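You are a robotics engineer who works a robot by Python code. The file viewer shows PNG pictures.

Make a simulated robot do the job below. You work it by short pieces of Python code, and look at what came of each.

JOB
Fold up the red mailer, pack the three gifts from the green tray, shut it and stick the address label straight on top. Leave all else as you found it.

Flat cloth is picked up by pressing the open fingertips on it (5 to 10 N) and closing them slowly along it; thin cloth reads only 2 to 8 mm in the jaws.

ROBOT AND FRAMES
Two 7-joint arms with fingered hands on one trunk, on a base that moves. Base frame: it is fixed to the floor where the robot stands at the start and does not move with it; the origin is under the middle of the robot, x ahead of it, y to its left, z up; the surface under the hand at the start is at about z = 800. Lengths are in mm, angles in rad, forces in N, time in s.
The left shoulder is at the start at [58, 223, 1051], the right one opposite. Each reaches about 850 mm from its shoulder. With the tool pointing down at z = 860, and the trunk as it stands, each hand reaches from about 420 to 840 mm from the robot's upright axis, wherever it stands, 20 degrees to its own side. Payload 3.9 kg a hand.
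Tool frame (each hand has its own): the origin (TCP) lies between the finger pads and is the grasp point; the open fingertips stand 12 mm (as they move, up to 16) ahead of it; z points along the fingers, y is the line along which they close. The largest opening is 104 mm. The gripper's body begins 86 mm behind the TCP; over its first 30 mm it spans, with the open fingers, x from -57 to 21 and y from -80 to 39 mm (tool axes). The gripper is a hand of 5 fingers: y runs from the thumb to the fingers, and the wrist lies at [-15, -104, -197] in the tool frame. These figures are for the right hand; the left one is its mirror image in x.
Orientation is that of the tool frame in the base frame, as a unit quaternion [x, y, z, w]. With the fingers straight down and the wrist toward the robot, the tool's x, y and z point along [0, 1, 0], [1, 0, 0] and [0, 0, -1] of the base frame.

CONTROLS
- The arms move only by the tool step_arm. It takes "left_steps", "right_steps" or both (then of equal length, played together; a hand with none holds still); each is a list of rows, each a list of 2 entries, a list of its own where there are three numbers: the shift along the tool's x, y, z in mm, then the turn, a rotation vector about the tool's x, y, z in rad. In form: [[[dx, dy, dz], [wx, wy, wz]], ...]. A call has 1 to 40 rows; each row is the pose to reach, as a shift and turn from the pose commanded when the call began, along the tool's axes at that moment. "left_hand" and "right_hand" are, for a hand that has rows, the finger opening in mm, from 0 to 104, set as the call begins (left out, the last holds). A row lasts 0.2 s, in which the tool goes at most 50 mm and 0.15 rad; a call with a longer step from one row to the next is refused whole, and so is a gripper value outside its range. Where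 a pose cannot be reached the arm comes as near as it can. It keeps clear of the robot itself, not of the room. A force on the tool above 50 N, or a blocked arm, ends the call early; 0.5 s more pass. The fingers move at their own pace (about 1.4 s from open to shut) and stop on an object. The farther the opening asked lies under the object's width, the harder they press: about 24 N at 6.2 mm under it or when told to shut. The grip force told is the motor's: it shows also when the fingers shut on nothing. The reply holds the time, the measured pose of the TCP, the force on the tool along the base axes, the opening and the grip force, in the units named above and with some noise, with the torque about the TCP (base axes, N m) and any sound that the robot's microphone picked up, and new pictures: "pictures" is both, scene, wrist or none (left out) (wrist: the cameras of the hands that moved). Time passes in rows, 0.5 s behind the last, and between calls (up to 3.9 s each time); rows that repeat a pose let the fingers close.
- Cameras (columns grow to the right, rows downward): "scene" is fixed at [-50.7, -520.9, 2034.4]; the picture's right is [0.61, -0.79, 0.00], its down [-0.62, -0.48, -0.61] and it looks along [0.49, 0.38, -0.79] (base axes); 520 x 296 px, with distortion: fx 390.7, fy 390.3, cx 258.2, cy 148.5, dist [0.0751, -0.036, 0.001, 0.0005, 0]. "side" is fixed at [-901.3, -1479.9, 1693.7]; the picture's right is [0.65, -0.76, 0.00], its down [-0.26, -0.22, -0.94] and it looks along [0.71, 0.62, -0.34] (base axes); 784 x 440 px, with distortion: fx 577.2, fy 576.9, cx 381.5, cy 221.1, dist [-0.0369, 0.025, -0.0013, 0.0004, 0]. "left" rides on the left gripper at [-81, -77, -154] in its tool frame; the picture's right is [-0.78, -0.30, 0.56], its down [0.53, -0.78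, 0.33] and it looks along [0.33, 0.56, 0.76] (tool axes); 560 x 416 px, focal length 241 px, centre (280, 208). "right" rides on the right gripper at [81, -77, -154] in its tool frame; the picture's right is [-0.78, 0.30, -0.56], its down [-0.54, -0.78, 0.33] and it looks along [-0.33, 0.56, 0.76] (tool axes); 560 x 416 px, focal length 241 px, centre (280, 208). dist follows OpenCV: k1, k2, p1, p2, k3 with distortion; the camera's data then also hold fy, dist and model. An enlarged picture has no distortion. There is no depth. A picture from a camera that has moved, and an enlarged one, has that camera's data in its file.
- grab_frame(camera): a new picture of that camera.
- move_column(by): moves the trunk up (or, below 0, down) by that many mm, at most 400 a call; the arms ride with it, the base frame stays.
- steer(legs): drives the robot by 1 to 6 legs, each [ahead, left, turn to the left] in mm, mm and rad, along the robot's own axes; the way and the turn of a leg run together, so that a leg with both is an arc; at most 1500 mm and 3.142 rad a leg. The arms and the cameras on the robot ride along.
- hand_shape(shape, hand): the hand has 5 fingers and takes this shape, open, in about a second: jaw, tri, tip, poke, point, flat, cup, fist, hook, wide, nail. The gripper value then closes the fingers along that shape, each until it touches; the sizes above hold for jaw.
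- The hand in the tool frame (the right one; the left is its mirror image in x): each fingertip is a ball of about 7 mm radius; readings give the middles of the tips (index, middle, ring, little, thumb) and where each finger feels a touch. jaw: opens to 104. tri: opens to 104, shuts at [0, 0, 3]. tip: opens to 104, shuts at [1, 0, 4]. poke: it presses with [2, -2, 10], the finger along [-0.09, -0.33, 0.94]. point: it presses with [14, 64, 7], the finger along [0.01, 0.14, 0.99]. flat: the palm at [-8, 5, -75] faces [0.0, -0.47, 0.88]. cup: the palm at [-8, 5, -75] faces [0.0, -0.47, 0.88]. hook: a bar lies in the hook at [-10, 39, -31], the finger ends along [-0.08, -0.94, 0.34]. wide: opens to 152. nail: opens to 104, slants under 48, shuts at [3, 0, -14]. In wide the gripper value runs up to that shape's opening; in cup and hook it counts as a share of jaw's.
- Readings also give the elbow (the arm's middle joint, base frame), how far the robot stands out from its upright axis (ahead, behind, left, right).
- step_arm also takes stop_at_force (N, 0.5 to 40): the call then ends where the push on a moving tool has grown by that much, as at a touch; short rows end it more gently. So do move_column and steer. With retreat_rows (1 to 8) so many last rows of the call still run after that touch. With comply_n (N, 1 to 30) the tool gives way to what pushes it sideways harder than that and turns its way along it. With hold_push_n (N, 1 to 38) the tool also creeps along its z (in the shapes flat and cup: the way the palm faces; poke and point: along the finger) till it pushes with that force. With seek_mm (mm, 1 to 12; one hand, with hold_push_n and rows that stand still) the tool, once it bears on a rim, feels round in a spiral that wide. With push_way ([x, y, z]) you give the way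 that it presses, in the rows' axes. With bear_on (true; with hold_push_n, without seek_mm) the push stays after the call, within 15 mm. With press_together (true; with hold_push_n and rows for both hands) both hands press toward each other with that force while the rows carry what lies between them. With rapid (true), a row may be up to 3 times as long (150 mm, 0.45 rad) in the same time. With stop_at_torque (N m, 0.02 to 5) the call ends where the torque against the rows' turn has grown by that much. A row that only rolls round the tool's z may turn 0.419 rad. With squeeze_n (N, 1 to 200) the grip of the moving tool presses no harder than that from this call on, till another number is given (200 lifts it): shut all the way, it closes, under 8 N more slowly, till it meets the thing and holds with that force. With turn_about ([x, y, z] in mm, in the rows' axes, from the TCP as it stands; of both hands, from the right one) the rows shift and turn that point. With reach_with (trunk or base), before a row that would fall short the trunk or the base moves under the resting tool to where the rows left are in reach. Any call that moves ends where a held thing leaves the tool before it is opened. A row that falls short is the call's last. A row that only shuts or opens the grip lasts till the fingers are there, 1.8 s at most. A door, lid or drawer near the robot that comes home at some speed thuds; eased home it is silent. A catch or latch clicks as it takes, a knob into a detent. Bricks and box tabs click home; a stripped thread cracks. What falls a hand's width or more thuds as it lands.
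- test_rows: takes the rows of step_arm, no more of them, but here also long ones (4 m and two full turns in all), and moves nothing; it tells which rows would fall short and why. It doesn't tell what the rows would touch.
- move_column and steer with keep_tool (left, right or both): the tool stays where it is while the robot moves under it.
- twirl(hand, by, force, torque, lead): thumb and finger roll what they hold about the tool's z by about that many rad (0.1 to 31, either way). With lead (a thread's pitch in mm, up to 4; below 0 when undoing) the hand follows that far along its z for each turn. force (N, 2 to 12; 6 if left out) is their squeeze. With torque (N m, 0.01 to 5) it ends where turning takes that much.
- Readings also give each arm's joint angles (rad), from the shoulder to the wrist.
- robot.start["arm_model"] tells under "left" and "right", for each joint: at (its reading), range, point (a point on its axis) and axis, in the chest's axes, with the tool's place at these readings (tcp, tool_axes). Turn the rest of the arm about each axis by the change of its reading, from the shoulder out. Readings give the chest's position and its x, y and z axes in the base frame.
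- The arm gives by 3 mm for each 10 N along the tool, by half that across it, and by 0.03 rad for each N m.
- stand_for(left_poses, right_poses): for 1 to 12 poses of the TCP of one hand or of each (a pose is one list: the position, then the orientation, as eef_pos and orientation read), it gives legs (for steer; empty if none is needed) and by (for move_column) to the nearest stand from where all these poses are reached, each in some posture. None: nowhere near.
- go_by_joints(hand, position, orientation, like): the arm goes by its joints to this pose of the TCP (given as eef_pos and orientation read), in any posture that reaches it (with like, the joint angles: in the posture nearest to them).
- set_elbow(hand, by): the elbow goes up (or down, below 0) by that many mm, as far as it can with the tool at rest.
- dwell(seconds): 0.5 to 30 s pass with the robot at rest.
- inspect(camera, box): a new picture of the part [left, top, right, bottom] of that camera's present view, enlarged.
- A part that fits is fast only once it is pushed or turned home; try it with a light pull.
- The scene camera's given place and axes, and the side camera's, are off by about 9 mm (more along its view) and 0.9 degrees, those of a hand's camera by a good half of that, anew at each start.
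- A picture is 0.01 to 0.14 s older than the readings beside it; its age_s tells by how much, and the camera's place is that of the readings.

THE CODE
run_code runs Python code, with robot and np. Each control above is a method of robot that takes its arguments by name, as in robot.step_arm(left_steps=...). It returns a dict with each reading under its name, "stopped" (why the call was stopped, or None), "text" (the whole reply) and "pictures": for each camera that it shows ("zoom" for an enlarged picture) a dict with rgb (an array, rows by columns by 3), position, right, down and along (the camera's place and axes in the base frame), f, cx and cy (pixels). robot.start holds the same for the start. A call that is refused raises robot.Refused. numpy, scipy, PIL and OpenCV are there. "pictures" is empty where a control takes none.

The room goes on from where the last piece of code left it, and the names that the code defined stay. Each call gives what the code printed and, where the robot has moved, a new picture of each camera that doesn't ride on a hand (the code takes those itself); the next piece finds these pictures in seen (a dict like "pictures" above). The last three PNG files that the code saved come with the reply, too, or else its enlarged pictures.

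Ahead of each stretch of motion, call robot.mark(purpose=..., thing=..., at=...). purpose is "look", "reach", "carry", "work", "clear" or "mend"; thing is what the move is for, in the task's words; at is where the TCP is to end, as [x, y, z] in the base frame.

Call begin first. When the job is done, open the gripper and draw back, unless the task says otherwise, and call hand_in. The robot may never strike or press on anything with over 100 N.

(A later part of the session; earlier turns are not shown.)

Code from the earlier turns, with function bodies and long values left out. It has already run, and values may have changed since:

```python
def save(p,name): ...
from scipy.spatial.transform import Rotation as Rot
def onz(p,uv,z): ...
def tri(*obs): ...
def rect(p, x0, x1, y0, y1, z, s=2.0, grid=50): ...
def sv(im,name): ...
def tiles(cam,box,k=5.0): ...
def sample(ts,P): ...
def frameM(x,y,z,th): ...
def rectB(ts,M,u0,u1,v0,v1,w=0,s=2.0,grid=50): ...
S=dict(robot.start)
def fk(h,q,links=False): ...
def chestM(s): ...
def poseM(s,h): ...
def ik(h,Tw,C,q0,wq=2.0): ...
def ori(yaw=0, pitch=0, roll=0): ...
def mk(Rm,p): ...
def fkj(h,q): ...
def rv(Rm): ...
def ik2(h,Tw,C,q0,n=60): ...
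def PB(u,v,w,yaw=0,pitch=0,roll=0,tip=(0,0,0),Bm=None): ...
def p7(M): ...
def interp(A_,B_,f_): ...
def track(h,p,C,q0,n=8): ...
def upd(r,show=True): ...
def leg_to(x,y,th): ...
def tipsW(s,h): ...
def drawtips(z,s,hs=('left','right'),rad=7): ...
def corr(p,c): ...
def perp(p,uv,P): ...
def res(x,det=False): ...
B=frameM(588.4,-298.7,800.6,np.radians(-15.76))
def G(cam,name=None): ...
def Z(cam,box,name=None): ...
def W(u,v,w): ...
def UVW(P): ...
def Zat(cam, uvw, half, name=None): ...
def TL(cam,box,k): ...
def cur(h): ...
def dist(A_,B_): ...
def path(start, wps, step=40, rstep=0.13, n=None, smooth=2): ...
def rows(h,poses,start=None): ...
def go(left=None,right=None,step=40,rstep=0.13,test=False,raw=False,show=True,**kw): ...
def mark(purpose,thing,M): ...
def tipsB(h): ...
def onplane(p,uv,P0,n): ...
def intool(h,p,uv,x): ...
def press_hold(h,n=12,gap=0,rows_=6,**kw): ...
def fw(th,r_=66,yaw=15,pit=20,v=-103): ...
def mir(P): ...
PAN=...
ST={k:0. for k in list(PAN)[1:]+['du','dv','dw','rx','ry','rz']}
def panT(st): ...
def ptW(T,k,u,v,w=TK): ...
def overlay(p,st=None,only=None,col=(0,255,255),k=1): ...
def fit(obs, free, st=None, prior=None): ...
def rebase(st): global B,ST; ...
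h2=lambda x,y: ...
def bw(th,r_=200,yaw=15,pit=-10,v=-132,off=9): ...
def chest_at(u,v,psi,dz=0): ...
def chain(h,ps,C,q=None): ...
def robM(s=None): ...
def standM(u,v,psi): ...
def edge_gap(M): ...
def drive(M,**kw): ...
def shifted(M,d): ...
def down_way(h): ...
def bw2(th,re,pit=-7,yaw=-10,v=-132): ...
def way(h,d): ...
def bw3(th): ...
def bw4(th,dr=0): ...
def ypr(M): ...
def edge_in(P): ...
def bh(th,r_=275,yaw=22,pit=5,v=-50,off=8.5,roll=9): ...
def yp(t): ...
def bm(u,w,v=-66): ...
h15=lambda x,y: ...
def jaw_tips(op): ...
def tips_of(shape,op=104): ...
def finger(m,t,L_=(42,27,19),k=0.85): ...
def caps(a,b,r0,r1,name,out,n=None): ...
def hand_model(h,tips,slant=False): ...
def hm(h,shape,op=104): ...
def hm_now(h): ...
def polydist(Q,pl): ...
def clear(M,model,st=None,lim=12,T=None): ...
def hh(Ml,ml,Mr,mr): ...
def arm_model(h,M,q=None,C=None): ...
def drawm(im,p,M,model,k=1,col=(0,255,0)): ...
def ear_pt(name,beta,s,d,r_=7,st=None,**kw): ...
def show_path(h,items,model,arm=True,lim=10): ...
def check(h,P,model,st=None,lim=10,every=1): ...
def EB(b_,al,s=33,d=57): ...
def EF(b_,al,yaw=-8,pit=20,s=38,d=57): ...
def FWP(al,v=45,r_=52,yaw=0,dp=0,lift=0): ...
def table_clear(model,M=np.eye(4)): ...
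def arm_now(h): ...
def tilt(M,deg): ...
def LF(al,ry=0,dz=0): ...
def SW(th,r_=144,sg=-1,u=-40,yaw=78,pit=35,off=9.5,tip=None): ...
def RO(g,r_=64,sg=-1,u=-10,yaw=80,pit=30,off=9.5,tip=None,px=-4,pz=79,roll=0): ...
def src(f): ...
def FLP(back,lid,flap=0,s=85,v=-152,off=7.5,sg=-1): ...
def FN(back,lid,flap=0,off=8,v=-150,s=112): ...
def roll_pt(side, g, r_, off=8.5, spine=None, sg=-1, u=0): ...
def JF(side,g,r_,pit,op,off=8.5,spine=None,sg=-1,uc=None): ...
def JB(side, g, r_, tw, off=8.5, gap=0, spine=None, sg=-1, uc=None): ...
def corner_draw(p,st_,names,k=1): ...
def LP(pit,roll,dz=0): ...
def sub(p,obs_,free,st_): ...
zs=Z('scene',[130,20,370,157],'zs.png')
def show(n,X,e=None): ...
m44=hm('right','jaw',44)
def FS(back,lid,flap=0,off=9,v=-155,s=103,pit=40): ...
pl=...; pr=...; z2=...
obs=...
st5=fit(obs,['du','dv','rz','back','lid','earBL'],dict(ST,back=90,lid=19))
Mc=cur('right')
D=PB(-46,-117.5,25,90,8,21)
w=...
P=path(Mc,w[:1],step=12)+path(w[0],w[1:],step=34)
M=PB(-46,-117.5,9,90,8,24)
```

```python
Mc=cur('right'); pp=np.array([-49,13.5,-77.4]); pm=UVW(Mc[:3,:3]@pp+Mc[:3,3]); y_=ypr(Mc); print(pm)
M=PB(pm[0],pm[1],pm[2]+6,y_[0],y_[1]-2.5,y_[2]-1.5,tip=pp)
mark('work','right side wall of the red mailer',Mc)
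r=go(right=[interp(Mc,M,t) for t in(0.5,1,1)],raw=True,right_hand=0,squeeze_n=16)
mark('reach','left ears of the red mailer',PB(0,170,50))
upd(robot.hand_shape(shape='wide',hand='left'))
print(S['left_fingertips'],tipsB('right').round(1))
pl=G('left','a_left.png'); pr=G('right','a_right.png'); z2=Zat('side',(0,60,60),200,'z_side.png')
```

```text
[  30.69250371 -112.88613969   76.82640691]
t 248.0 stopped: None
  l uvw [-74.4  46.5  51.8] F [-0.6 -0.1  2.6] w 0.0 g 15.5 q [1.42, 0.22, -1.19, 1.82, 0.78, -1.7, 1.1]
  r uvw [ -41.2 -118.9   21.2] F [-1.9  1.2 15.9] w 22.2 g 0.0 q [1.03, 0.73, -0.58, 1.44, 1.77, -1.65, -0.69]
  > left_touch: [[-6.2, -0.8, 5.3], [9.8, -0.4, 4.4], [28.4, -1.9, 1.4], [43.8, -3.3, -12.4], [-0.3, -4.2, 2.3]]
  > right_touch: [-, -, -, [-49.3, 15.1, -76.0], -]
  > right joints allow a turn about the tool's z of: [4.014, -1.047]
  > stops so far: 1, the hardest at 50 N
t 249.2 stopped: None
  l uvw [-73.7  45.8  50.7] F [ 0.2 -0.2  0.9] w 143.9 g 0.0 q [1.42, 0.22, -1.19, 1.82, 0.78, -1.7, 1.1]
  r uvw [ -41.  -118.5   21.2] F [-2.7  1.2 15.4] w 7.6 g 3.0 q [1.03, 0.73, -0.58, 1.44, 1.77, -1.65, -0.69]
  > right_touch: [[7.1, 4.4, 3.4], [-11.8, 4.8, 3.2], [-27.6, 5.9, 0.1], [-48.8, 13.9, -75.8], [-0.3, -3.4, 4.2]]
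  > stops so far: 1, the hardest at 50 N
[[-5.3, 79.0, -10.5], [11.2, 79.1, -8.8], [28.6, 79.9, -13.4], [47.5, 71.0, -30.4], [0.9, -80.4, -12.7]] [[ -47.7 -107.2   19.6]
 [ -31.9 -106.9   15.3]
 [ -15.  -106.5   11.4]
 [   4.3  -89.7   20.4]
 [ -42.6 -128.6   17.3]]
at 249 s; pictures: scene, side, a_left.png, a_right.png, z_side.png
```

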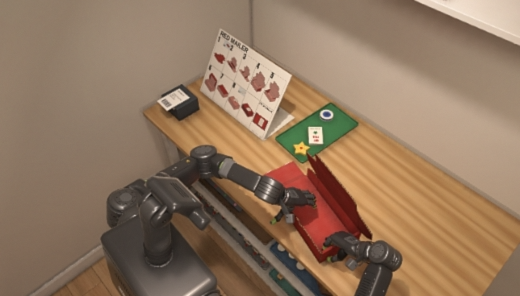

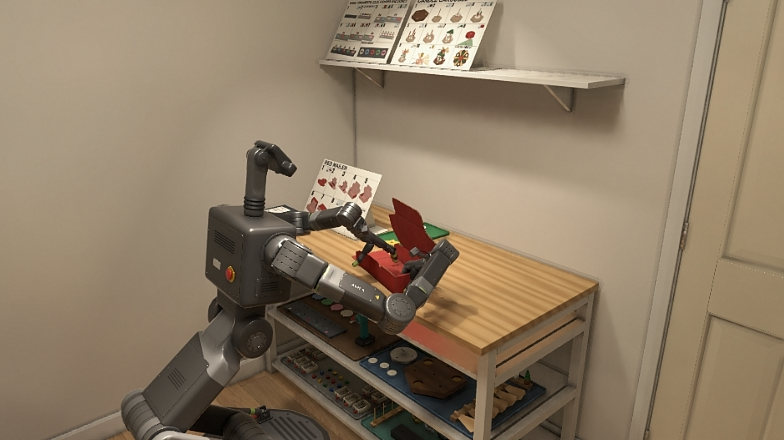

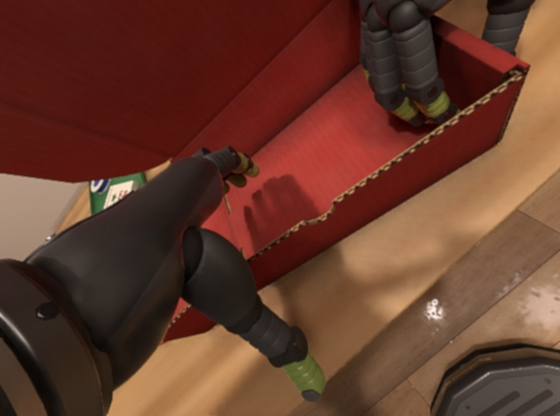

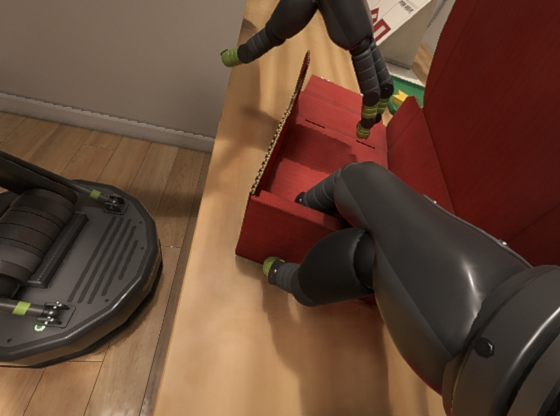

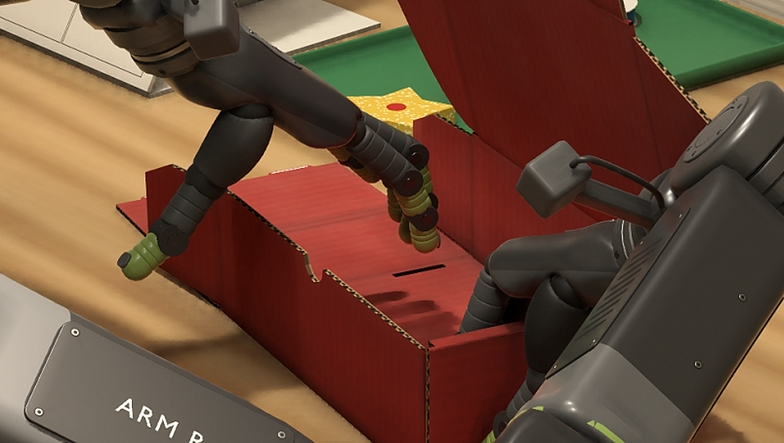

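```python
obs=[(z2,(426,348),'sideR',(-77.8,-196.4,0)),(z2,(474,134),'back',(151.5,117.5,3)),(z2,(419,271),'base',(40.5,114.3,3)),(z2,(414,121),'earBL',(133.7,189.9,3)),(z2,(146,171),'earFL',(-133.7,189.9,0)),(z2,(116,207),'rollL',(-70.8,275.3,3)),(z2,(634,38),'flapR',(294,-110,3)),(z2,(228,192),'front',(-151.5,117.5,1.5)),
(pr,(236,254),'sideR',(-77.8,-120.5,0)),(pr,(307,52),'earFL',(-133.7,189.9,1.5)),(pr,(313,75),'rollL',(-70.8,275.3,3)),(pr,(406,96),'earBL',(133.7,189.9,3)),
(pl,(530,66),'sideR',(-77.8,-196.4,0)),(pl,(499,141),'sideR',(-77.8,-120.5,0))]
st5=fit(obs,['du','dv','rz','back','lid','earBL','earFL','front'],dict(ST))
rebase(st5)
def wide_tips(op):
    if op<=104: return np.array(jaw_tips(op),float)
    a=np.array(jaw_tips(104),float); b=np.array([[5.3,79,-10.5],[-11.2,79.1,-8.8],[-28.6,79.9,-13.4],[-47.5,71,-30.4],[-0.9,-80.4,-12.7]]); return a+(b-a)*(op-104)/40
def hw(h,op): return hand_model(h,wide_tips(op))
def push_angle(M,model,name,st_,lo,hi=160):
    P=model[0]@M[:3,:3].T+M[:3,3]
    for b_ in np.arange(lo,hi,1.):
        T=panT(dict(st_,**{name:b_}))[name]; Q=(P-T[:3,3])@T[:3,:3]
        d=np.hypot(polydist(Q[:,:2],PAN[name][3]),np.maximum(np.abs(Q[:,2]-1.5)-1.5,0))-model[1]; i=d.argmin()
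        inside=(polydist(Q[:,:2],PAN[name][3])<=0)&(Q[:,2]>1.5)&(Q[:,2]<25)
        if d[i]>=0 and not inside.any(): return b_,model[2][i],round(float(d[i])),round(float(abs(Q[i,1])-117.5)),round(float(abs(Q[i,0])-76.3))
    return hi,None,0,0,0
def sim_ears(seq):
    f,b_=ST['earFL'],ST['earBL']; q=np.array(S['left_joint angles'])
    for M,op in seq:
        m=hw('left',op); F_=push_angle(M,m,'earFL',ST,f); B_=push_angle(M,m,'earBL',ST,b_); f,b_=F_[0],B_[0]
        c=clear(M,m,dict(ST,earFL=f,earBL=b_),lim=9); c.pop('earFL',0); c.pop('earBL',0); am,q,e=arm_model('left',M,q)
        print(UVW(M[:3,3]).round(0),op,'F',(round(F_[0]),)+F_[1:],'B',(round(B_[0]),)+B_[1:],c,'ik',round(e),q[[3,5]].round(1),table_clear(am)[0])
def EP(u,v,w=46,yaw=0,roll=-55,pit=0): return PB(u,v,w,yaw,pit,roll)
seq=[(EP(-45,150,105,10,-30),144),(EP(-35,205,55,15,-50),144),(EP(-25,195,46,15),144),(EP(-5,190,46,14),144),(EP(10,188,46,12),144),(EP(12,176,46,5),144),(EP(6,166,46,0),144),(EP(0,163),120),(EP(0,160),90),(EP(0,155),60),(EP(0,140),40),(EP(0,120),40),(EP(0,100),40),(EP(0,85),40),(EP(0,75),40),(EP(0,65),40)]
sim_ears(seq)
```

```text
{'du': 1.5, 'dv': 0.2, 'rz': 0.4, 'back': 89.6, 'lid': 14.8, 'earBL': 0.5, 'earFL': -11.9, 'front': 91.6} res [ 1.   0.2 -0.1 -0.7  0.3 -0.8 -1.3 -0.9 -0.7 -0.5  0.7 -2.3 -0.  -0.
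 -0.6 -6.6 -0.9  0.4 -0.5  2.5 -1.3 -0.4  0.5  1.5 -0.  -1.4  1.4  0.7]
B [ 584.7 -276.8  800.6] -22.9
[-45. 150. 105.] 144 F (-12, 'thumb3', 53, 36, 113) B (0, 'middle3', 52, 60, 105) {} ik 0 [ 1.9 -1.3] 92
[-35. 205.  55.] 144 F (-12, 'thumb3', 17, 83, 60) B (0, 'index3', 47, 113, 64) {} ik 0 [ 1.9 -0.9] 83
[-25. 195.  46.] 144 F (-12, 'thumb3', 4, 81, 58) B (0, 'index3', 33, 104, 55) {} ik 0 [ 1.8 -0.8] 65
[ -5. 190.  46.] 144 F (3, 'thumb3', 1, 73, 58) B (0, 'index3', 18, 97, 55) {} ik 0 [ 1.7 -0.8] 59
[ 10. 188.  46.] 144 F (14, 'thumb3', 1, 74, 59) B (0, 'index3', 15, 92, 55) {} ik 0 [ 1.6 -0.8] 53
[ 12. 176.  46.] 144 F (17, 'thumb3', 1, 72, 59) B (0, 'index3', 6, 75, 58) {} ik 0 [ 1.5 -0.9] 51
[  6. 166.  46.] 144 F (17, 'thumb2', 3, 72, 62) B (1, 'index3', 1, 61, 61) {} ik 0 [ 1.5 -0.9] 49
[  0. 163.  46.] 120 F (22, 'thumb2', 0, 69, 62) B (23, 'index3', 1, 44, 51) {} ik 0 [ 1.5 -0.9] 50
[ -0. 160.  46.] 90 F (40, 'thumb3', 0, 45, 44) B (45, 'index3', 1, 43, 47) {} ik 0 [ 1.5 -0.9] 49
[  0. 155.  46.] 60 F (57, 'thumb3', 0, 50, 44) B (61, 'index3', 0, 50, 47) {} ik 0 [ 1.5 -0.9] 49
[  0. 140.  46.] 40 F (77, 'thumb3', 0, 50, 44) B (81, 'index3', 0, 51, 47) {} ik 0 [ 1.5 -0.9] 47
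[  0. 120.  46.] 40 F (101, 'thumb3', 0, 46, 44) B (104, 'index3', 0, 49, 47) {} ik 0 [ 1.6 -0.9] 45
[ -0. 100.  46.] 40 F (124, 'thumb3', 1, 50, 44) B (127, 'index2', 0, 36, 55) {} ik 0 [ 1.6 -0.9] 43
[ 0. 85. 46.] 40 F (136, 'thumb3', 1, 58, 44) B (142, 'index2', 0, 45, 55) {} ik 0 [ 1.6 -0.9] 41
[ 0. 75. 46.] 40 F (142, 'thumb3', 0, 64, 44) B (149, 'index2', 0, 52, 55) {} ik 0 [ 1.6 -0.9] 40
[-0. 65. 46.] 40 F (147, 'thumb3', 1, 71, 44) B (154, 'index2', 1, 60, 55) {} ik 0 [ 1.6 -0.8] 39
at 249 s; pictures: none, as the robot has not moved
```

```python
w=[EP(-62,120,58,4,-20),EP(-42,190,52,13,-45),EP(-22,197,46,15),EP(-3,192,46,14),EP(10,189,46,12),EP(12,177,46,5),EP(6,165,46,0)]
P=path(cur('left'),w[:3],step=38)+path(w[2],w[3:],step=18,smooth=0)
sim_ears([(M,150) for M in P])
print(hh(P[0],hw('left',150),cur('right'),hm_now('right')))
mark('reach','left ears of the red mailer',w[-1])
go(left=P,raw=True,left_hand=150)
pl=G('left','a_left.png'); pr=G('right','a_right.png'); z4=Zat('scene',(0,140,50),160,'z_scene.png')
```

```text
[-72.  61.  52.] 150 F (-12, 'palm', 46, -9, 129) B (0, 'ring2', 61, -26, 78) {} ik 0 [ 1.8 -1.6] 91
[-68.  86.  55.] 150 F (-12, 'palm', 42, 4, 121) B (0, 'middle2', 53, -13, 78) {} ik 0 [ 1.9 -1.5] 84
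[-64. 110.  57.] 150 F (-12, 'thumb1', 44, 14, 113) B (0, 'middle2', 49, 17, 80) {} ik 0 [ 1.9 -1.4] 83
[-59. 131.  57.] 150 F (-12, 'thumb1', 38, 38, 110) B (0, 'middle2', 45, 44, 78) {} ik 0 [ 1.9 -1.3] 85
[-53. 150.  55.] 150 F (-12, 'thumb2', 31, 55, 95) B (0, 'index3', 41, 46, 68) {} ik 0 [ 1.9 -1.2] 89
[-48. 169.  54.] 150 F (-12, 'thumb2', 27, 72, 86) B (0, 'index3', 37, 69, 66) {} ik 0 [ 1.9 -1.1] 92
[-43. 187.  52.] 150 F (-12, 'thumb2', 24, 83, 72) B (0, 'index3', 37, 93, 63) {} ik 0 [ 1.9 -1. ] 90
[-30. 194.  48.] 150 F (-12, 'thumb3', 12, 83, 62) B (0, 'index3', 34, 103, 59) {} ik 0 [ 1.8 -0.8] 78
[-22. 197.  46.] 150 F (-12, 'thumb3', 5, 80, 55) B (0, 'index3', 34, 108, 56) {} ik 0 [ 1.8 -0.8] 67
[ -7. 193.  46.] 150 F (-2, 'thumb3', 1, 78, 59) B (0, 'index3', 24, 103, 56) {} ik 0 [ 1.7 -0.8] 62
[  9. 189.  46.] 150 F (10, 'thumb3', 1, 76, 59) B (0, 'index3', 19, 96, 56) {} ik 0 [ 1.6 -0.8] 57
[ 12. 179.  46.] 150 F (14, 'thumb3', 1, 74, 60) B (0, 'index3', 9, 77, 56) {} ik 0 [ 1.5 -0.8] 54
[  6. 165.  46.] 150 F (14, 'thumb2', 2, 73, 63) B (0, 'index3', 2, 66, 65) {} ik 0 [ 1.5 -0.9] 52
(123, 'index3', 'ring1')
t 252.3 stopped: None
  l uvw [  5.5 167.2  46.4] F [ 1.   5.5 -0.7] w 148.3 g 0.1 q [1.03, 0.58, -0.74, 1.49, 1.5, -0.89, 0.56]
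  r uvw [ -43.4 -118.7   21. ] F [-1.7 -3.7 15.2] w 7.4 g 16.3 q [1.03, 0.73, -0.58, 1.44, 1.77, -1.65, -0.68]
  > left_touch: [-, -, -, -, [-0.4, -64.5, -20.2]]
  > right_touch: [[6.2, 4.1, 2.8], [-9.8, 5.3, 2.2], [-27.0, 4.6, -1.2], [-48.9, 13.6, -76.4], [0.3, -4.7, 3.3]]
  > left joints allow a turn about the tool's z of: [1.571, -2.269]
  > stops so far: 1, the hardest at 50 N
at 252 s; pictures: scene, side, a_left.png, a_right.png, z_scene.png
```

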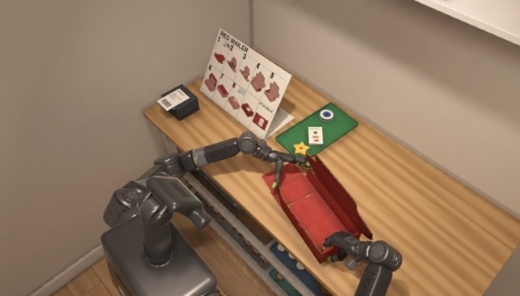

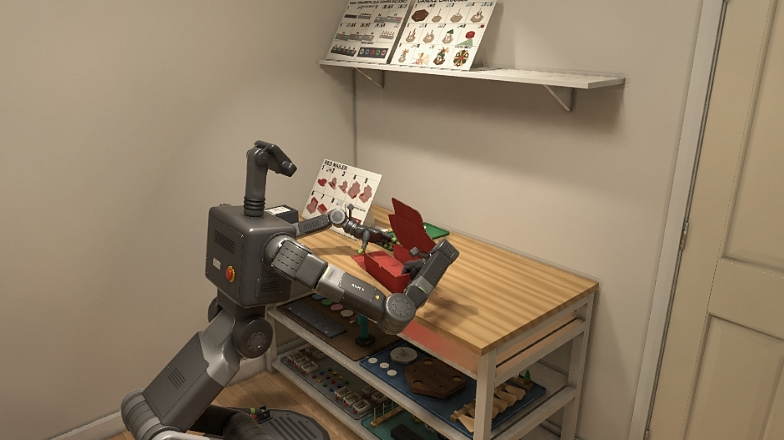

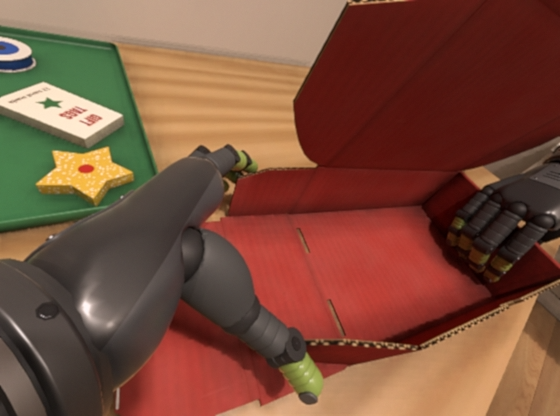

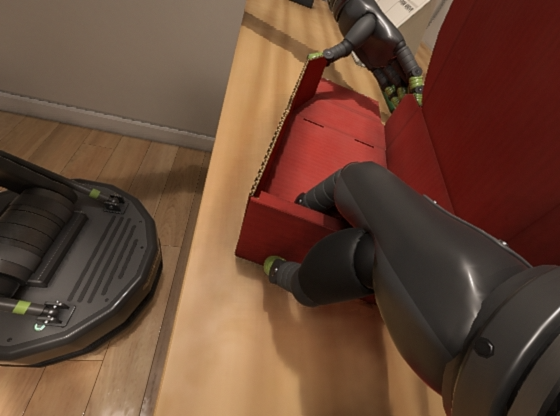

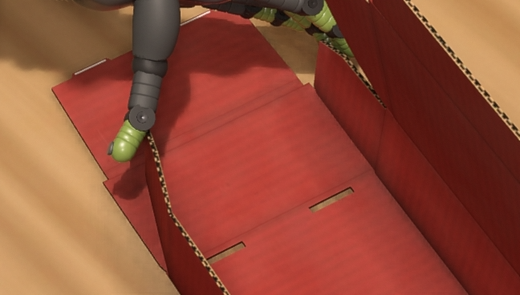

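```python
GP1=pl; GZ1=Z('left',[0,20,170,230]); save(GZ1,'gz1.png')
P=[EP(6,169),EP(5,169),EP(3,167),EP(1,164),EP(0,161),EP(0,157),EP(0,151),EP(-1,142),EP(-1,130),EP(-2,117),EP(-3,105),EP(-4,96),EP(-4,92)]
mark('work','left ears of the red mailer',P[-1])
r=go(left=P,raw=True,left_hand=42,squeeze_n=200)
pl=G('left','a_left.png'); z4=Zat('scene',(0,100,50),140,'z_scene.png')
```

```text
t 255.3 stopped: None
  l uvw [-3.8 93.2 44.6] F [-2.2  7.5  0. ] w 134.3 g 5.2 q [1.01, 0.5, -0.81, 1.62, 1.25, -0.83, 0.83]
  r uvw [ -43.8 -121.3   19.4] F [ 0.9 -6.9 13.4] w 7.4 g 16.2 q [1.04, 0.73, -0.58, 1.42, 1.78, -1.67, -0.68]
  > left_touch: [[-8.3, 68.4, 5.0], -, -, -, [-0.5, -48.0, -28.2]]
  > right_touch: [[6.9, 4.0, 2.7], [-11.0, 2.7, 1.9], [-28.9, 4.3, 4.0], -, [1.8, -5.3, 2.6]]
  > left joints allow a turn about the tool's z of: [1.745, -2.443]
  > stops so far: 1, the hardest at 50 N
at 255 s; pictures: scene, side, gz1.png, a_left.png, z_scene.png
```

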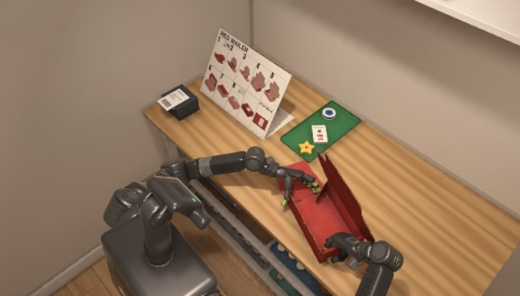

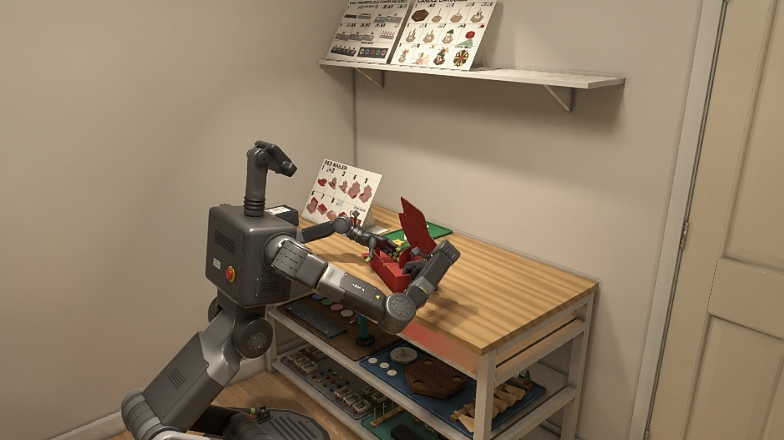

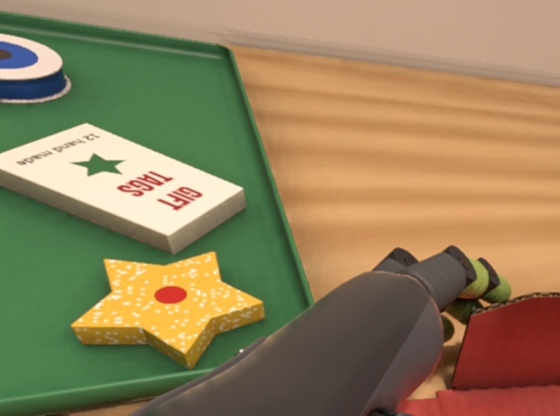

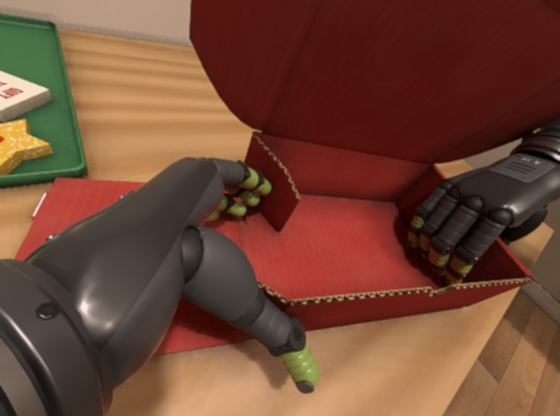

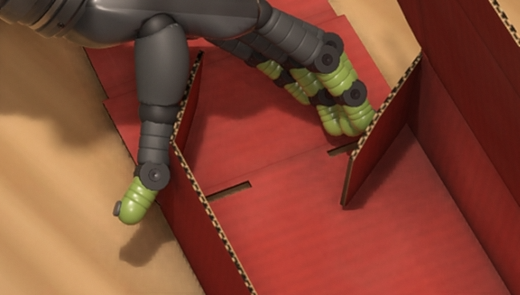

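```python
print(S['left_fingertips'],S['right_fingertips']); print(tipsB('left').round(0))
pr=G('right','a_right.png'); z2=Zat('side',(0,60,60),200,'z_side.png'); zs2=Z('scene',[250,90,400,240],'zs.png')
```

```text
[[-6.3, 63.0, -1.3], [11.1, 63.6, 1.0], [27.3, 60.0, 0.0], [43.5, 57.6, -20.0], [3.3, -78.5, -10.9]] [[5.1, 8.7, 3.8], [-10.5, 7.8, 3.3], [-26.5, 8.2, -0.9], [-42.6, 27.7, -12.0], [0.8, -10.8, 2.2]]
[[ 59.  91.  50.]
 [ 60.  99.  35.]
 [ 56. 109.  22.]
 [ 54. 135.  20.]
 [-82. 104.  48.]]
at 255 s; pictures: a_right.png, z_side.png, zs.png
```

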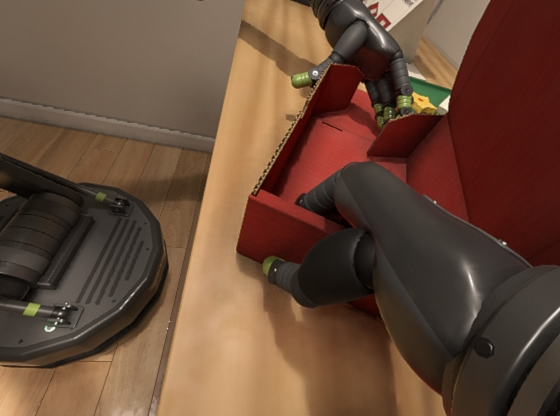

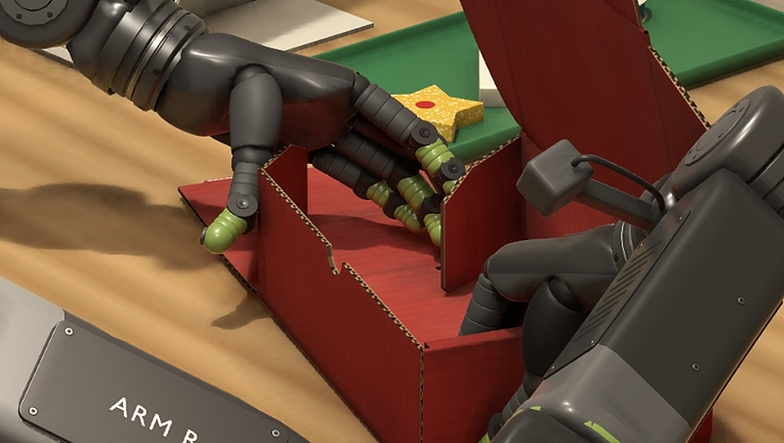

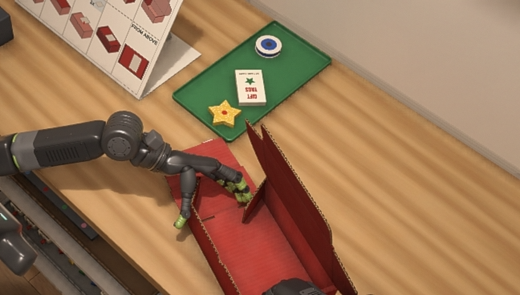

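```python
obs=[(z2,(421,349),'sideR',(-77.8,-196.4,0)),(z2,(262,171),'front',(-151.5,117.5,1.5)),(z2,(523,133),'back',(151.5,117.5,3)),(z2,(179,188),'rollL',(-70.8,275.3,3)),(z2,(443,291),'earBL',(80,188,1.5)),(z2,(305,149),'earFL',(-133.7,189.9,3)),(z2,(650,45),'flapR',(294,-110,3)),
(pr,(236,254),'sideR',(-77.8,-120.5,0)),(pr,(445,115),'back',(151.5,117.5,3)),(pr,(367,154),'earBL',(133.7,189.9,1.5)),(pr,(330,64),'front',(-151.5,117.5,1.5)),
(z4,(421,56),'back',(151.5,117.5,3)),(z4,(174,143),'front',(-151.5,117.5,1.5)),(z4,(203,52),'earFL',(-133.7,189.9,1.5)),(z4,(345,207),'earBL',(80,188,1.5)),(z4,(409,125),'base',(74.8,117.5,3)),(z4,(250,184),'base',(-25,114.3,3)),
(pl,(533,279),'sideR',(-77.8,-196.4,0)),(pl,(56,179),'rollL',(70.8,275.3,3))]
st6=fit(obs,['du','dv','rz','back','lid','earBL','earFL','front'],dict(ST,rz=-10,du=20,earBL=115,earFL=55))
for n,uv,uv0 in[('near left',(172,96),(312,254)),('far left',(274,20),(420,174)),('far right',(333,61),(496,223))]:
    a=onz(zs2,uv,812); b=onz(zs,uv0,812); print(n,a.round(0),(a-b).round(0),UVW(a).round(0))
print('near right',UVW(onz(zs2,(228,143),812)).round(0), UVW(ptW(panT(st6),'rollL',70.8,275.3)).round(0))
```

```text
{'du': 13.9, 'dv': -10.1, 'rz': -6.4, 'back': 96.4, 'lid': 3.3, 'earBL': 123.7, 'earFL': 38.0, 'front': 88.4} res [  1.1  -0.2  -0.6   1.3  -6.4   3.5   3.3   2.1   5.7  10.    1.1   2.5
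  -0.5  -1.6   0.1  -1.2  -9.7   0.5  17.3 -29.9  -0.8   3.1  -4.7   0.8
  -0.9  -0.3  -1.2  -0.5   2.9   5.5  -0.2  -0.2   2.    1.3  -1.4  -2.6
   6.3  -3. ]
near left [810.  57. 812.] [ 12. -21.   0.] [ 78. 395.  11.]
far left [1135.    9.  812.] [ 26. -23.   0.] [395. 478.  11.]
far right [1106. -158.  812.] [20.  0.  0.] [434. 312.  11.]
near right [113. 236.  11.] [115. 256.   3.]
at 255 s; pictures: none, as the robot has not moved
```

```python
ob=[o for i,o in enumerate(obs) if i not in(13,8)]
st6=fit(ob,['du','dv','dw','rx','ry','rz','back','lid','earBL','earFL','front'],dict(ST,rz=-10,du=20,earBL=115,earFL=55))
sv(overlay(z4,st6,k=2),'o_l.png'); sv(overlay(pr,st6,k=2),'o_r.png'); sv(overlay(z2,st6,k=1.5),'o_s.png')
```

```text
{'du': 12.9, 'dv': -9.1, 'dw': -1.6, 'rx': 0.7, 'ry': 1.3, 'rz': -6.5, 'back': 98.2, 'lid': 1.8, 'earBL': 124.4, 'earFL': 37.1, 'front': 87.9} res [  1.7   1.   -0.5  -0.2  -7.9   5.6   2.2  -1.2   5.1  12.5  -0.1   0.8
   0.9   3.   -0.8  -1.8  14.8 -27.8  -0.1   1.5  -6.3   2.5  -0.7  -1.1
   2.    7.   -1.7   0.5   0.8   0.8  -3.3  -2.5   5.   -2.7]
at 255 s; pictures: o_l.png, o_r.png, o_s.png
```

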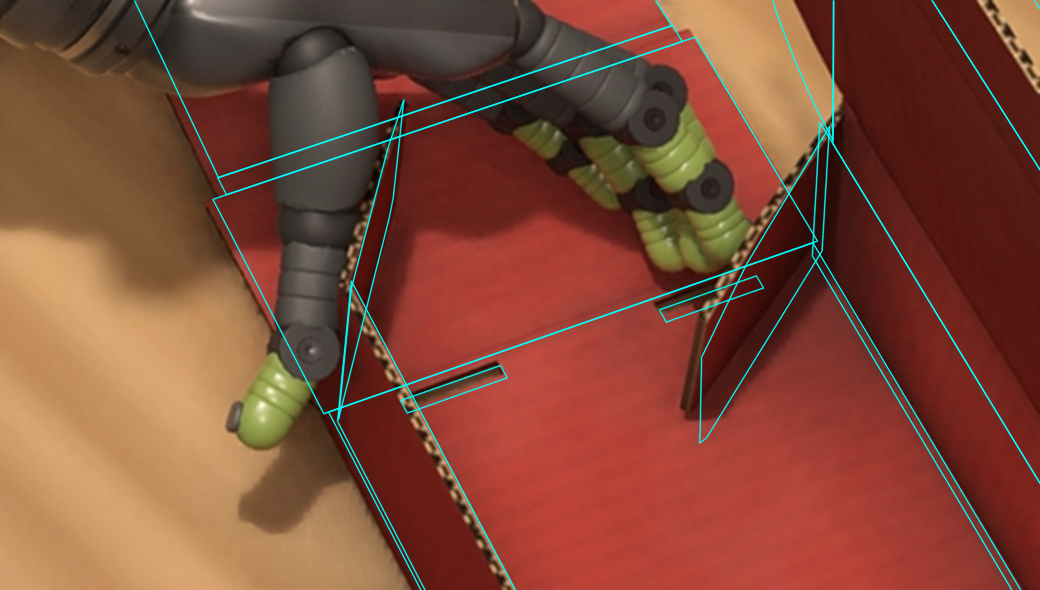

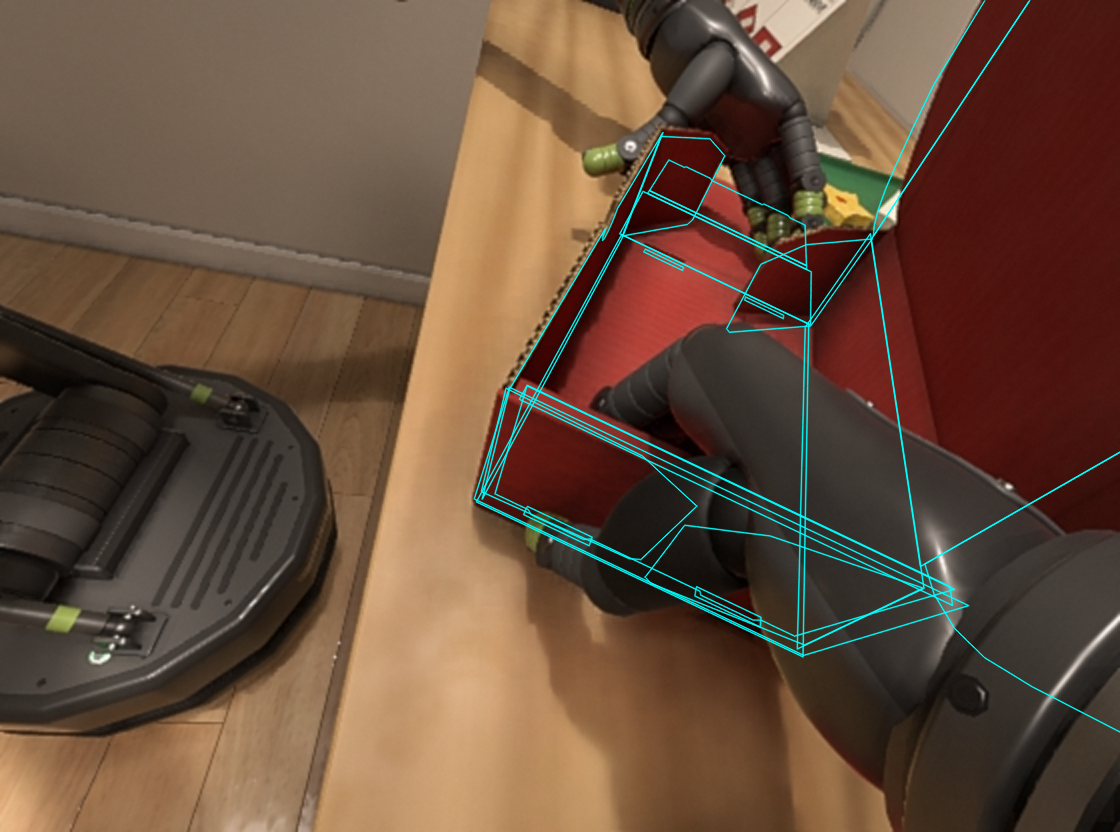

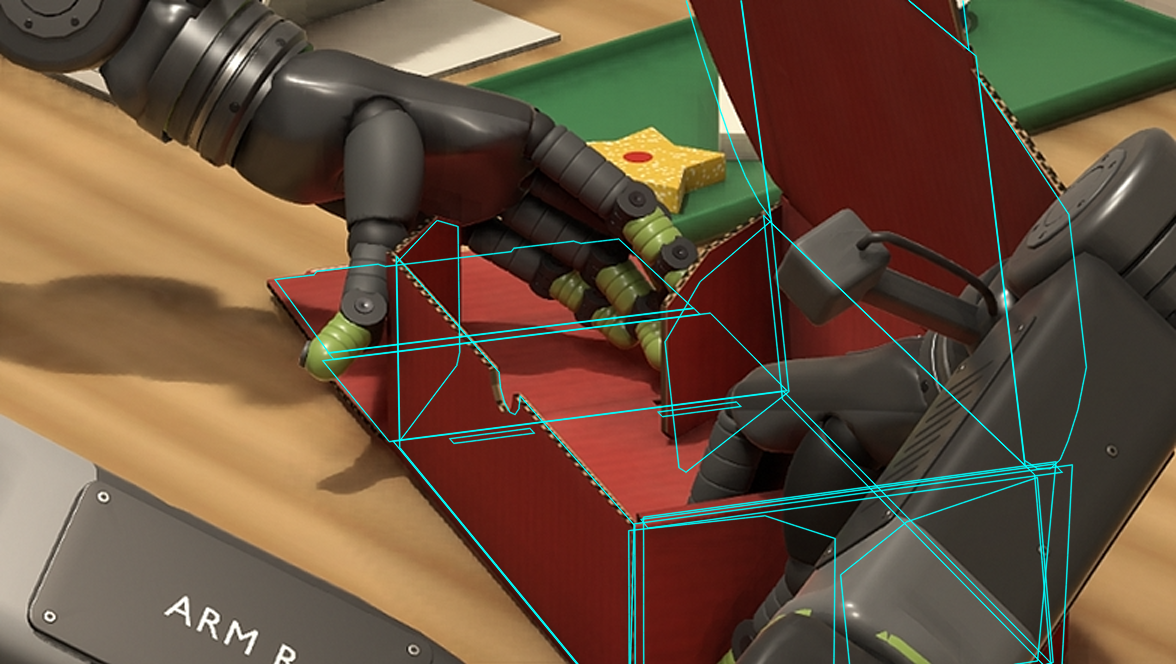

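```python
obs[9]=(pr,(367,154),'earBL',(80,188,1.5))
st6=fit(obs,['du','dv','rz','back','lid','earBL','earFL','front'],dict(ST,rz=-10,du=20,earBL=115,earFL=55))
rebase(st6); print(tipsB('left').round(0),UVW(cur('left')[:3,3]),ypr(cur('left')),tipsB('right').round(0),ypr(cur('right')))
print('tray near right',UVW(onz(zs2,(228,143),812)).round(0),'near left',UVW(onz(zs2,(172,96),812)).round(0))
```

```text
{'du': 12.7, 'dv': -8.4, 'rz': -6.1, 'back': 88.2, 'lid': 15.2, 'earBL': 121.0, 'earFL': 39.0, 'front': 90.0} res [ 0.1 -0.5 -1.   0.9  0.8  1.1  0.   2.2  0.8  1.   1.1  3.5 -0.3 -0.9
 -0.1 -2.4 -1.5  2.6 -2.4  2.6 -0.7  2.7  2.  -3.8 -1.4 -1.1 -1.4 -0.2
 -1.4 -1.2 -3.  -1.1 -0.5  0.9 -1.4 -1.9  2.7 -1. ]
B [ 593.2 -289.5  800.6] -28.99
[[  36.  104.   50.]
 [  35.  112.   35.]
 [  31.  122.   22.]
 [  26.  147.   20.]
 [-106.  101.   48.]] [-27.17178087  99.24932669  44.6       ] [  6.4  -0.  -55. ] [[ -51. -110.   19.]
 [ -36. -109.   13.]
 [ -20. -108.   11.]
 [  -2.  -88.   17.]
 [ -45. -129.   17.]] [95.7  6.  21.7]
tray near right [ 74. 253.  11.] near left [ 22. 408.  11.]
at 255 s; pictures: none, as the robot has not moved
```

```python
def yawabout(M,u,v,deg,dw=0):
    c=W(u,v,0); Rm=Rot.from_euler('z',deg,degrees=True).as_matrix(); return shifted(mk(Rm,c-Rm@c)@M,(0,0,dw))
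Ml=cur('left'); Mr=cur('right')
Pl=[EP(-28,112,45,6),EP(-31,130,46,7),EP(-36,148,46,9),EP(-44,160,46,11),EP(-50,165,46,12)]; Pl+=[Pl[-1]]*5
Pr=[yawabout(Mr,-30,-118,a,dw) for a,dw in[(0,1),(0,3),(1.5,4),(3.5,4),(5.5,4),(7,4)]]; Pr+=[Pr[-1]]*4
mark('mend','left ears of the red mailer',Pl[-1])
r=go(left=Pl,right=Pr,raw=True,left_hand=60)
print(S['left_fingertips'])
pl=G('left','a_left.png'); z4=Zat('scene',(0,100,50),180,'z_scene.png'); z2=Zat('side',(0,60,60),200,'z_side.png'); pr=G('right')
```

```text
t 256.5 stopped: stopped in row 4 (left hand): the held thing left the tool; the commanded pose is now the measured one
  l uvw [-31.8 128.8  46.8] F [0.3 1.3 0.8] w 116.8 g 10.2 q [1.01, 0.56, -0.79, 1.63, 1.32, -0.83, 0.78]
  r uvw [ -43.9 -117.    20.5] F [-0.2 -0.2  0.9] w 7.8 g 16.0 q [1.04, 0.72, -0.59, 1.43, 1.78, -1.67, -0.68]
  > left_touch: [[-9.1, 54.9, 7.5], -, -, -, -]
  > right_touch: [[7.1, 6.2, 3.2], [-9.8, 4.6, 3.2], [-26.4, 2.1, -1.2], -, [1.0, -3.9, 1.6]]
  > left joints allow a turn about the tool's z of: [1.745, -2.443]
  > right joints allow a turn about the tool's z of: [4.014, -1.047]
  > stops so far: 1, the hardest at 50 N
  > stopped in row 4 (left hand): the held thing left the tool; the commanded pose is now the measured one
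[[-4.7, 56.7, 1.8], [11.3, 58.3, 2.7], [28.9, 56.5, 0.6], [42.8, 56.7, -18.1], [0.0, -68.5, -4.4]]
at 258 s; pictures: scene, side, a_left.png, z_scene.png, z_side.png
```

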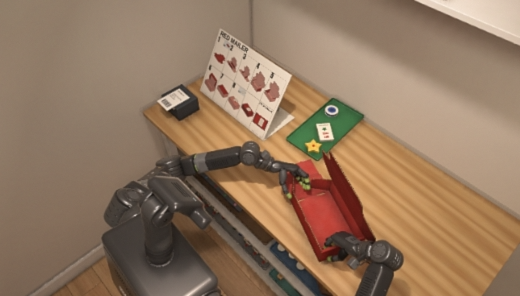

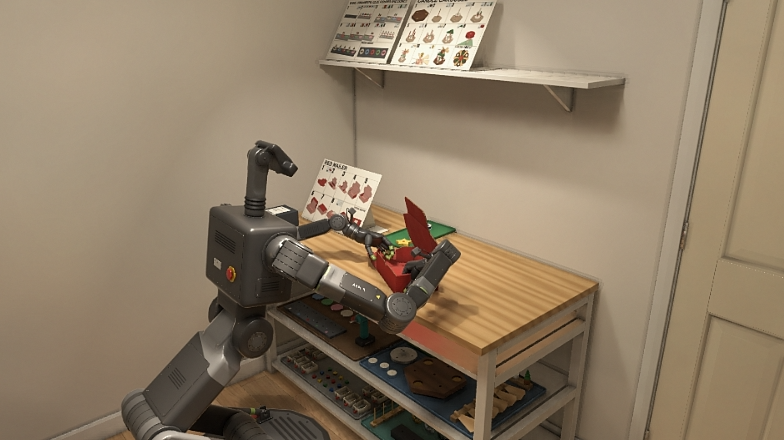

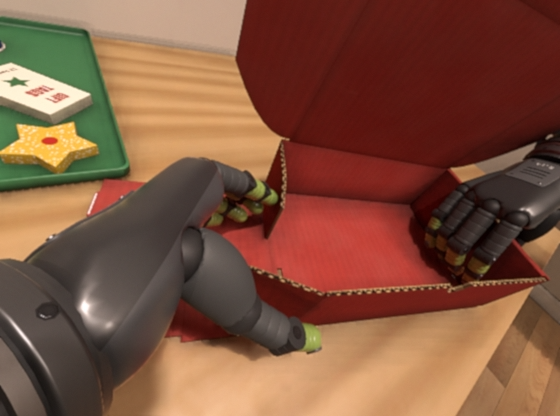

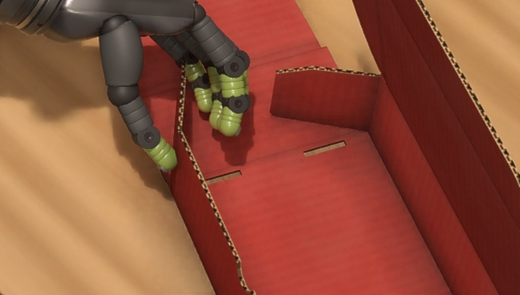

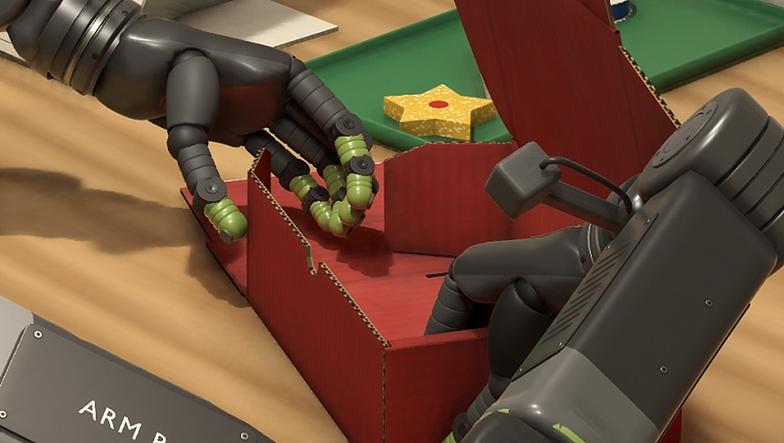

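```python
upd(robot.dwell(seconds=0.5)); print(S['left_fingertips'],S['right_fingertips'])
zs3=Z('scene',[250,80,400,230],'zs.png'); pr=G('right','a_right.png')
```

```text
t 258.6 stopped: None
  l uvw [-31.3 128.8  46.2] F [-1.6  0.8  0.9] w 63.2 g 0.0 q [1.01, 0.56, -0.79, 1.63, 1.32, -0.83, 0.78]
  r uvw [ -43.7 -116.9   20.8] F [1.5 1.5 1.5] w 7.0 g 15.4 q [1.04, 0.72, -0.59, 1.42, 1.78, -1.68, -0.68]
  > left_touch: [-, -, -, -, [-1.8, -35.5, 4.6]]
  > right_touch: [[6.3, 7.4, 3.3], [-9.8, 4.9, 3.3], [-26.9, 2.3, -0.7], -, [0.4, -3.0, 2.3]]
  > stops so far: 1, the hardest at 50 N
[[-6.0, 37.1, 4.5], [10.0, 36.5, 2.6], [27.9, 37.2, 0.2], [41.9, 39.7, -11.1], [-0.4, -41.3, 3.1]] [[5.2, 11.5, 4.5], [-11.1, 9.6, 2.6], [-26.9, 8.8, -0.8], [-42.6, 27.7, -12.0], [0.6, -8.3, 2.4]]
at 259 s; pictures: scene, side, zs.png, a_right.png
```

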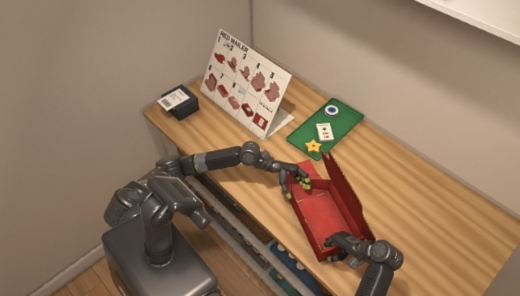

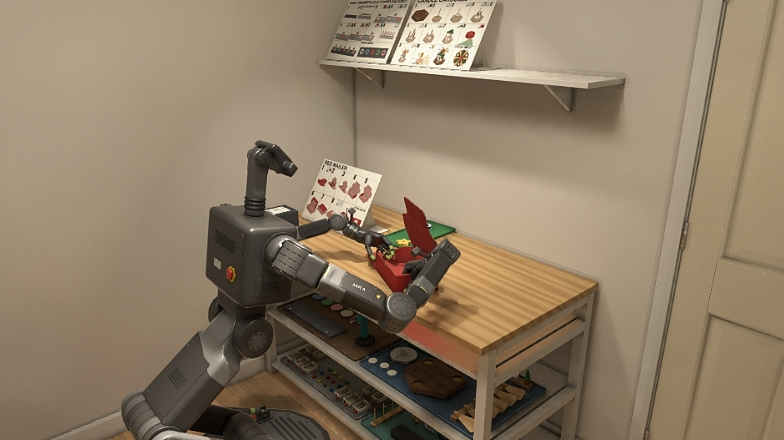

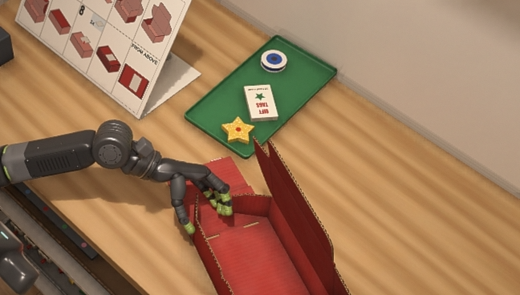

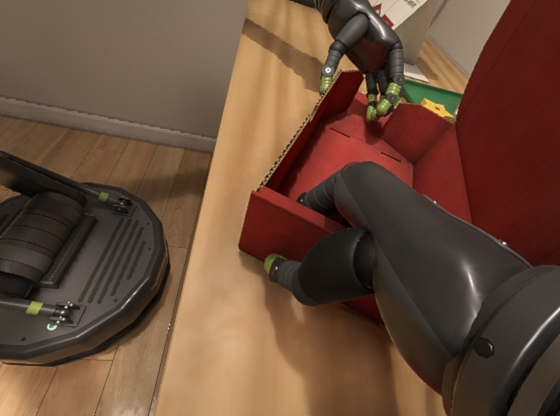

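```python
obs=[(z2,(386,349),'sideR',(-77.8,-196.4,0)),(z2,(251,170),'front',(-151.5,117.5,1.5)),(z2,(513,143),'back',(151.5,117.5,3)),(z2,(180,189),'rollL',(-70.8,275.3,3)),(z2,(386,160),'earBL',(133.7,189.9,3)),(z2,(265,149),'earFL',(-133.7,189.9,3)),(z2,(620,45),'flapR',(294,-110,3)),
(pr,(239,248),'sideR',(-77.8,-120.5,0)),(pr,(454,121),'back',(151.5,117.5,3)),(pr,(362,73),'earFL',(-133.7,189.9,3)),
(z4,(381,75),'back',(151.5,117.5,3)),(z4,(179,130),'front',(-151.5,117.5,1.5)),(z4,(275,72),'earBL',(133.7,189.9,1.5)),(z4,(369,130),'base',(74.8,117.5,3)),(z4,(241,173),'base',(-25,114.3,3)),(z4,(327,47),'sideL',(77.8,196.4,3)),
(pl,(548,281),'sideR',(-77.8,-196.4,0)),(pl,(102,180),'rollL',(70.8,275.3,3))]
st6=fit(obs,['du','dv','rz','back','lid','earBL','earFL','front'],dict(ST,rz=-3,du=10,earBL=70,earFL=30))
TRAY0={'nl':onz(zs,(312,254),812),'fl':onz(zs,(420,174),812),'fr':onz(zs,(496,223),812)}
TRAY1={}
for n,uv in[('nl',(184,116)),('fl',(276,35)),('fr',(338,71)),('nr',(249,158))]:
    a=onz(zs3,uv,812); TRAY1[n]=a; print(n,a.round(0),(a-TRAY0.get(n,a)).round(0))
print('centre shift',((TRAY1['nl']+TRAY1['fr'])/2-(TRAY0['nl']+TRAY0['fr'])/2).round(0))
for T_ in(TRAY0,TRAY1): d=T_['fl']-T_['nl']; print(np.degrees(np.arctan2(d[1],d[0])))
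rebase(st6); print(tipsB('left').round(0),UVW(cur('left')[:3,3]),ypr(cur('left')),tipsB('right').round(0),ypr(cur('right')))
print({k:UVW(v).round(0).tolist() for k,v in TRAY1.items()})
```

```text
{'du': 8.5, 'dv': 0.7, 'rz': -3.0, 'back': 88.7, 'lid': 14.5, 'earBL': 62.0, 'earFL': 18.2, 'front': 92.4} res [  0.6  -1.1   1.4  -0.6   1.1  -3.1  -0.5  -0.9  -0.   -1.7  -3.8   1.
   0.3   0.8   0.8   0.    3.    4.1   1.    5.4  -4.7  -1.9  -2.6   2.7
  -4.3   0.4  -8.3   0.3  -5.9   0.7  -9.2  -1.5  -3.3  -5.   15.  -16.5]
nl [824.  36. 812.] [ 26. -41.   0.]
fl [1150.   14.  812.] [ 41. -19.   0.]
fr [1138. -153.  812.] [52.  6.  0.]
nr [ 816. -130.  812.] [0. 0. 0.]
centre shift [ 39. -18.   0.]
-8.156067394364591
-3.96334885943846
B [ 601.  -293.   800.6] -31.94
[[ -9. 126.  48.]
 [-11. 136.  36.]
 [-13. 148.  23.]
 [-13. 166.  18.]
 [-86. 116.  45.]] [-46.3583775 125.8483927  46.2      ] [ 10.5  -0.2 -55. ] [[ -54. -109.   20.]
 [ -38. -109.   15.]
 [ -22. -108.   12.]
 [  -6.  -87.   19.]
 [ -47. -128.   18.]] [99.1  5.9 21.8]
{'nl': [15.0, 398.0, 11.0], 'fl': [304.0, 551.0, 11.0], 'fr': [381.0, 403.0, 11.0], 'nr': [96.0, 252.0, 11.0]}
at 259 s; pictures: none, as the robot has not moved
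```

```python
Ml=cur('left'); Mr=cur('right')
Pl=[EP(-52,135,47,10),EP(-58,165,49,11),EP(-66,195,51,13),EP(-85,215,52,14),EP(-110,215,52,14),EP(-130,208,52,14),EP(-135,206,52,14),EP(-135,206,52,14)]
Pr=[yawabout(Mr,-30,-118,a,0) for a in(0,0,0.8,2.5,4.2,5.8,7,7)]
mark('mend','red mailer',Pl[-1])
r=go(left=Pl,right=Pr,raw=True)
pl=G('left','a_left.png'); z4=Zat('scene',(-30,60,50),200,'z_scene.png'); z2=Zat('side',(-30,40,60),220,'z_side.png'); pr=G('right')
```

```text
t 261.2 stopped: None
  l uvw [-135.2  206.2   52.3] F [-0.2  0.2 -0.2] w 61.3 g 0.0 q [0.81, 0.9, -0.64, 1.87, 1.49, -0.78, 0.74]
  r uvw [ -47.  -124.3   21.4] F [0.4 0.  0.9] w 7.7 g 16.2 q [1.09, 0.69, -0.61, 1.35, 1.79, -1.77, -0.78]
  > right_touch: [[6.5, 5.5, 4.6], [-9.6, 3.2, 3.1], [-27.2, 1.7, -1.9], -, [-0.1, -3.1, 1.9]]
  > left joints allow a turn about the tool's z of: [2.967, -2.793]
  > right joints allow a turn about the tool's z of: [4.014, -0.873]
  > stops so far: 1, the hardest at 50 N
at 261 s; pictures: scene, side, a_left.png, z_scene.png, z_side.png
```

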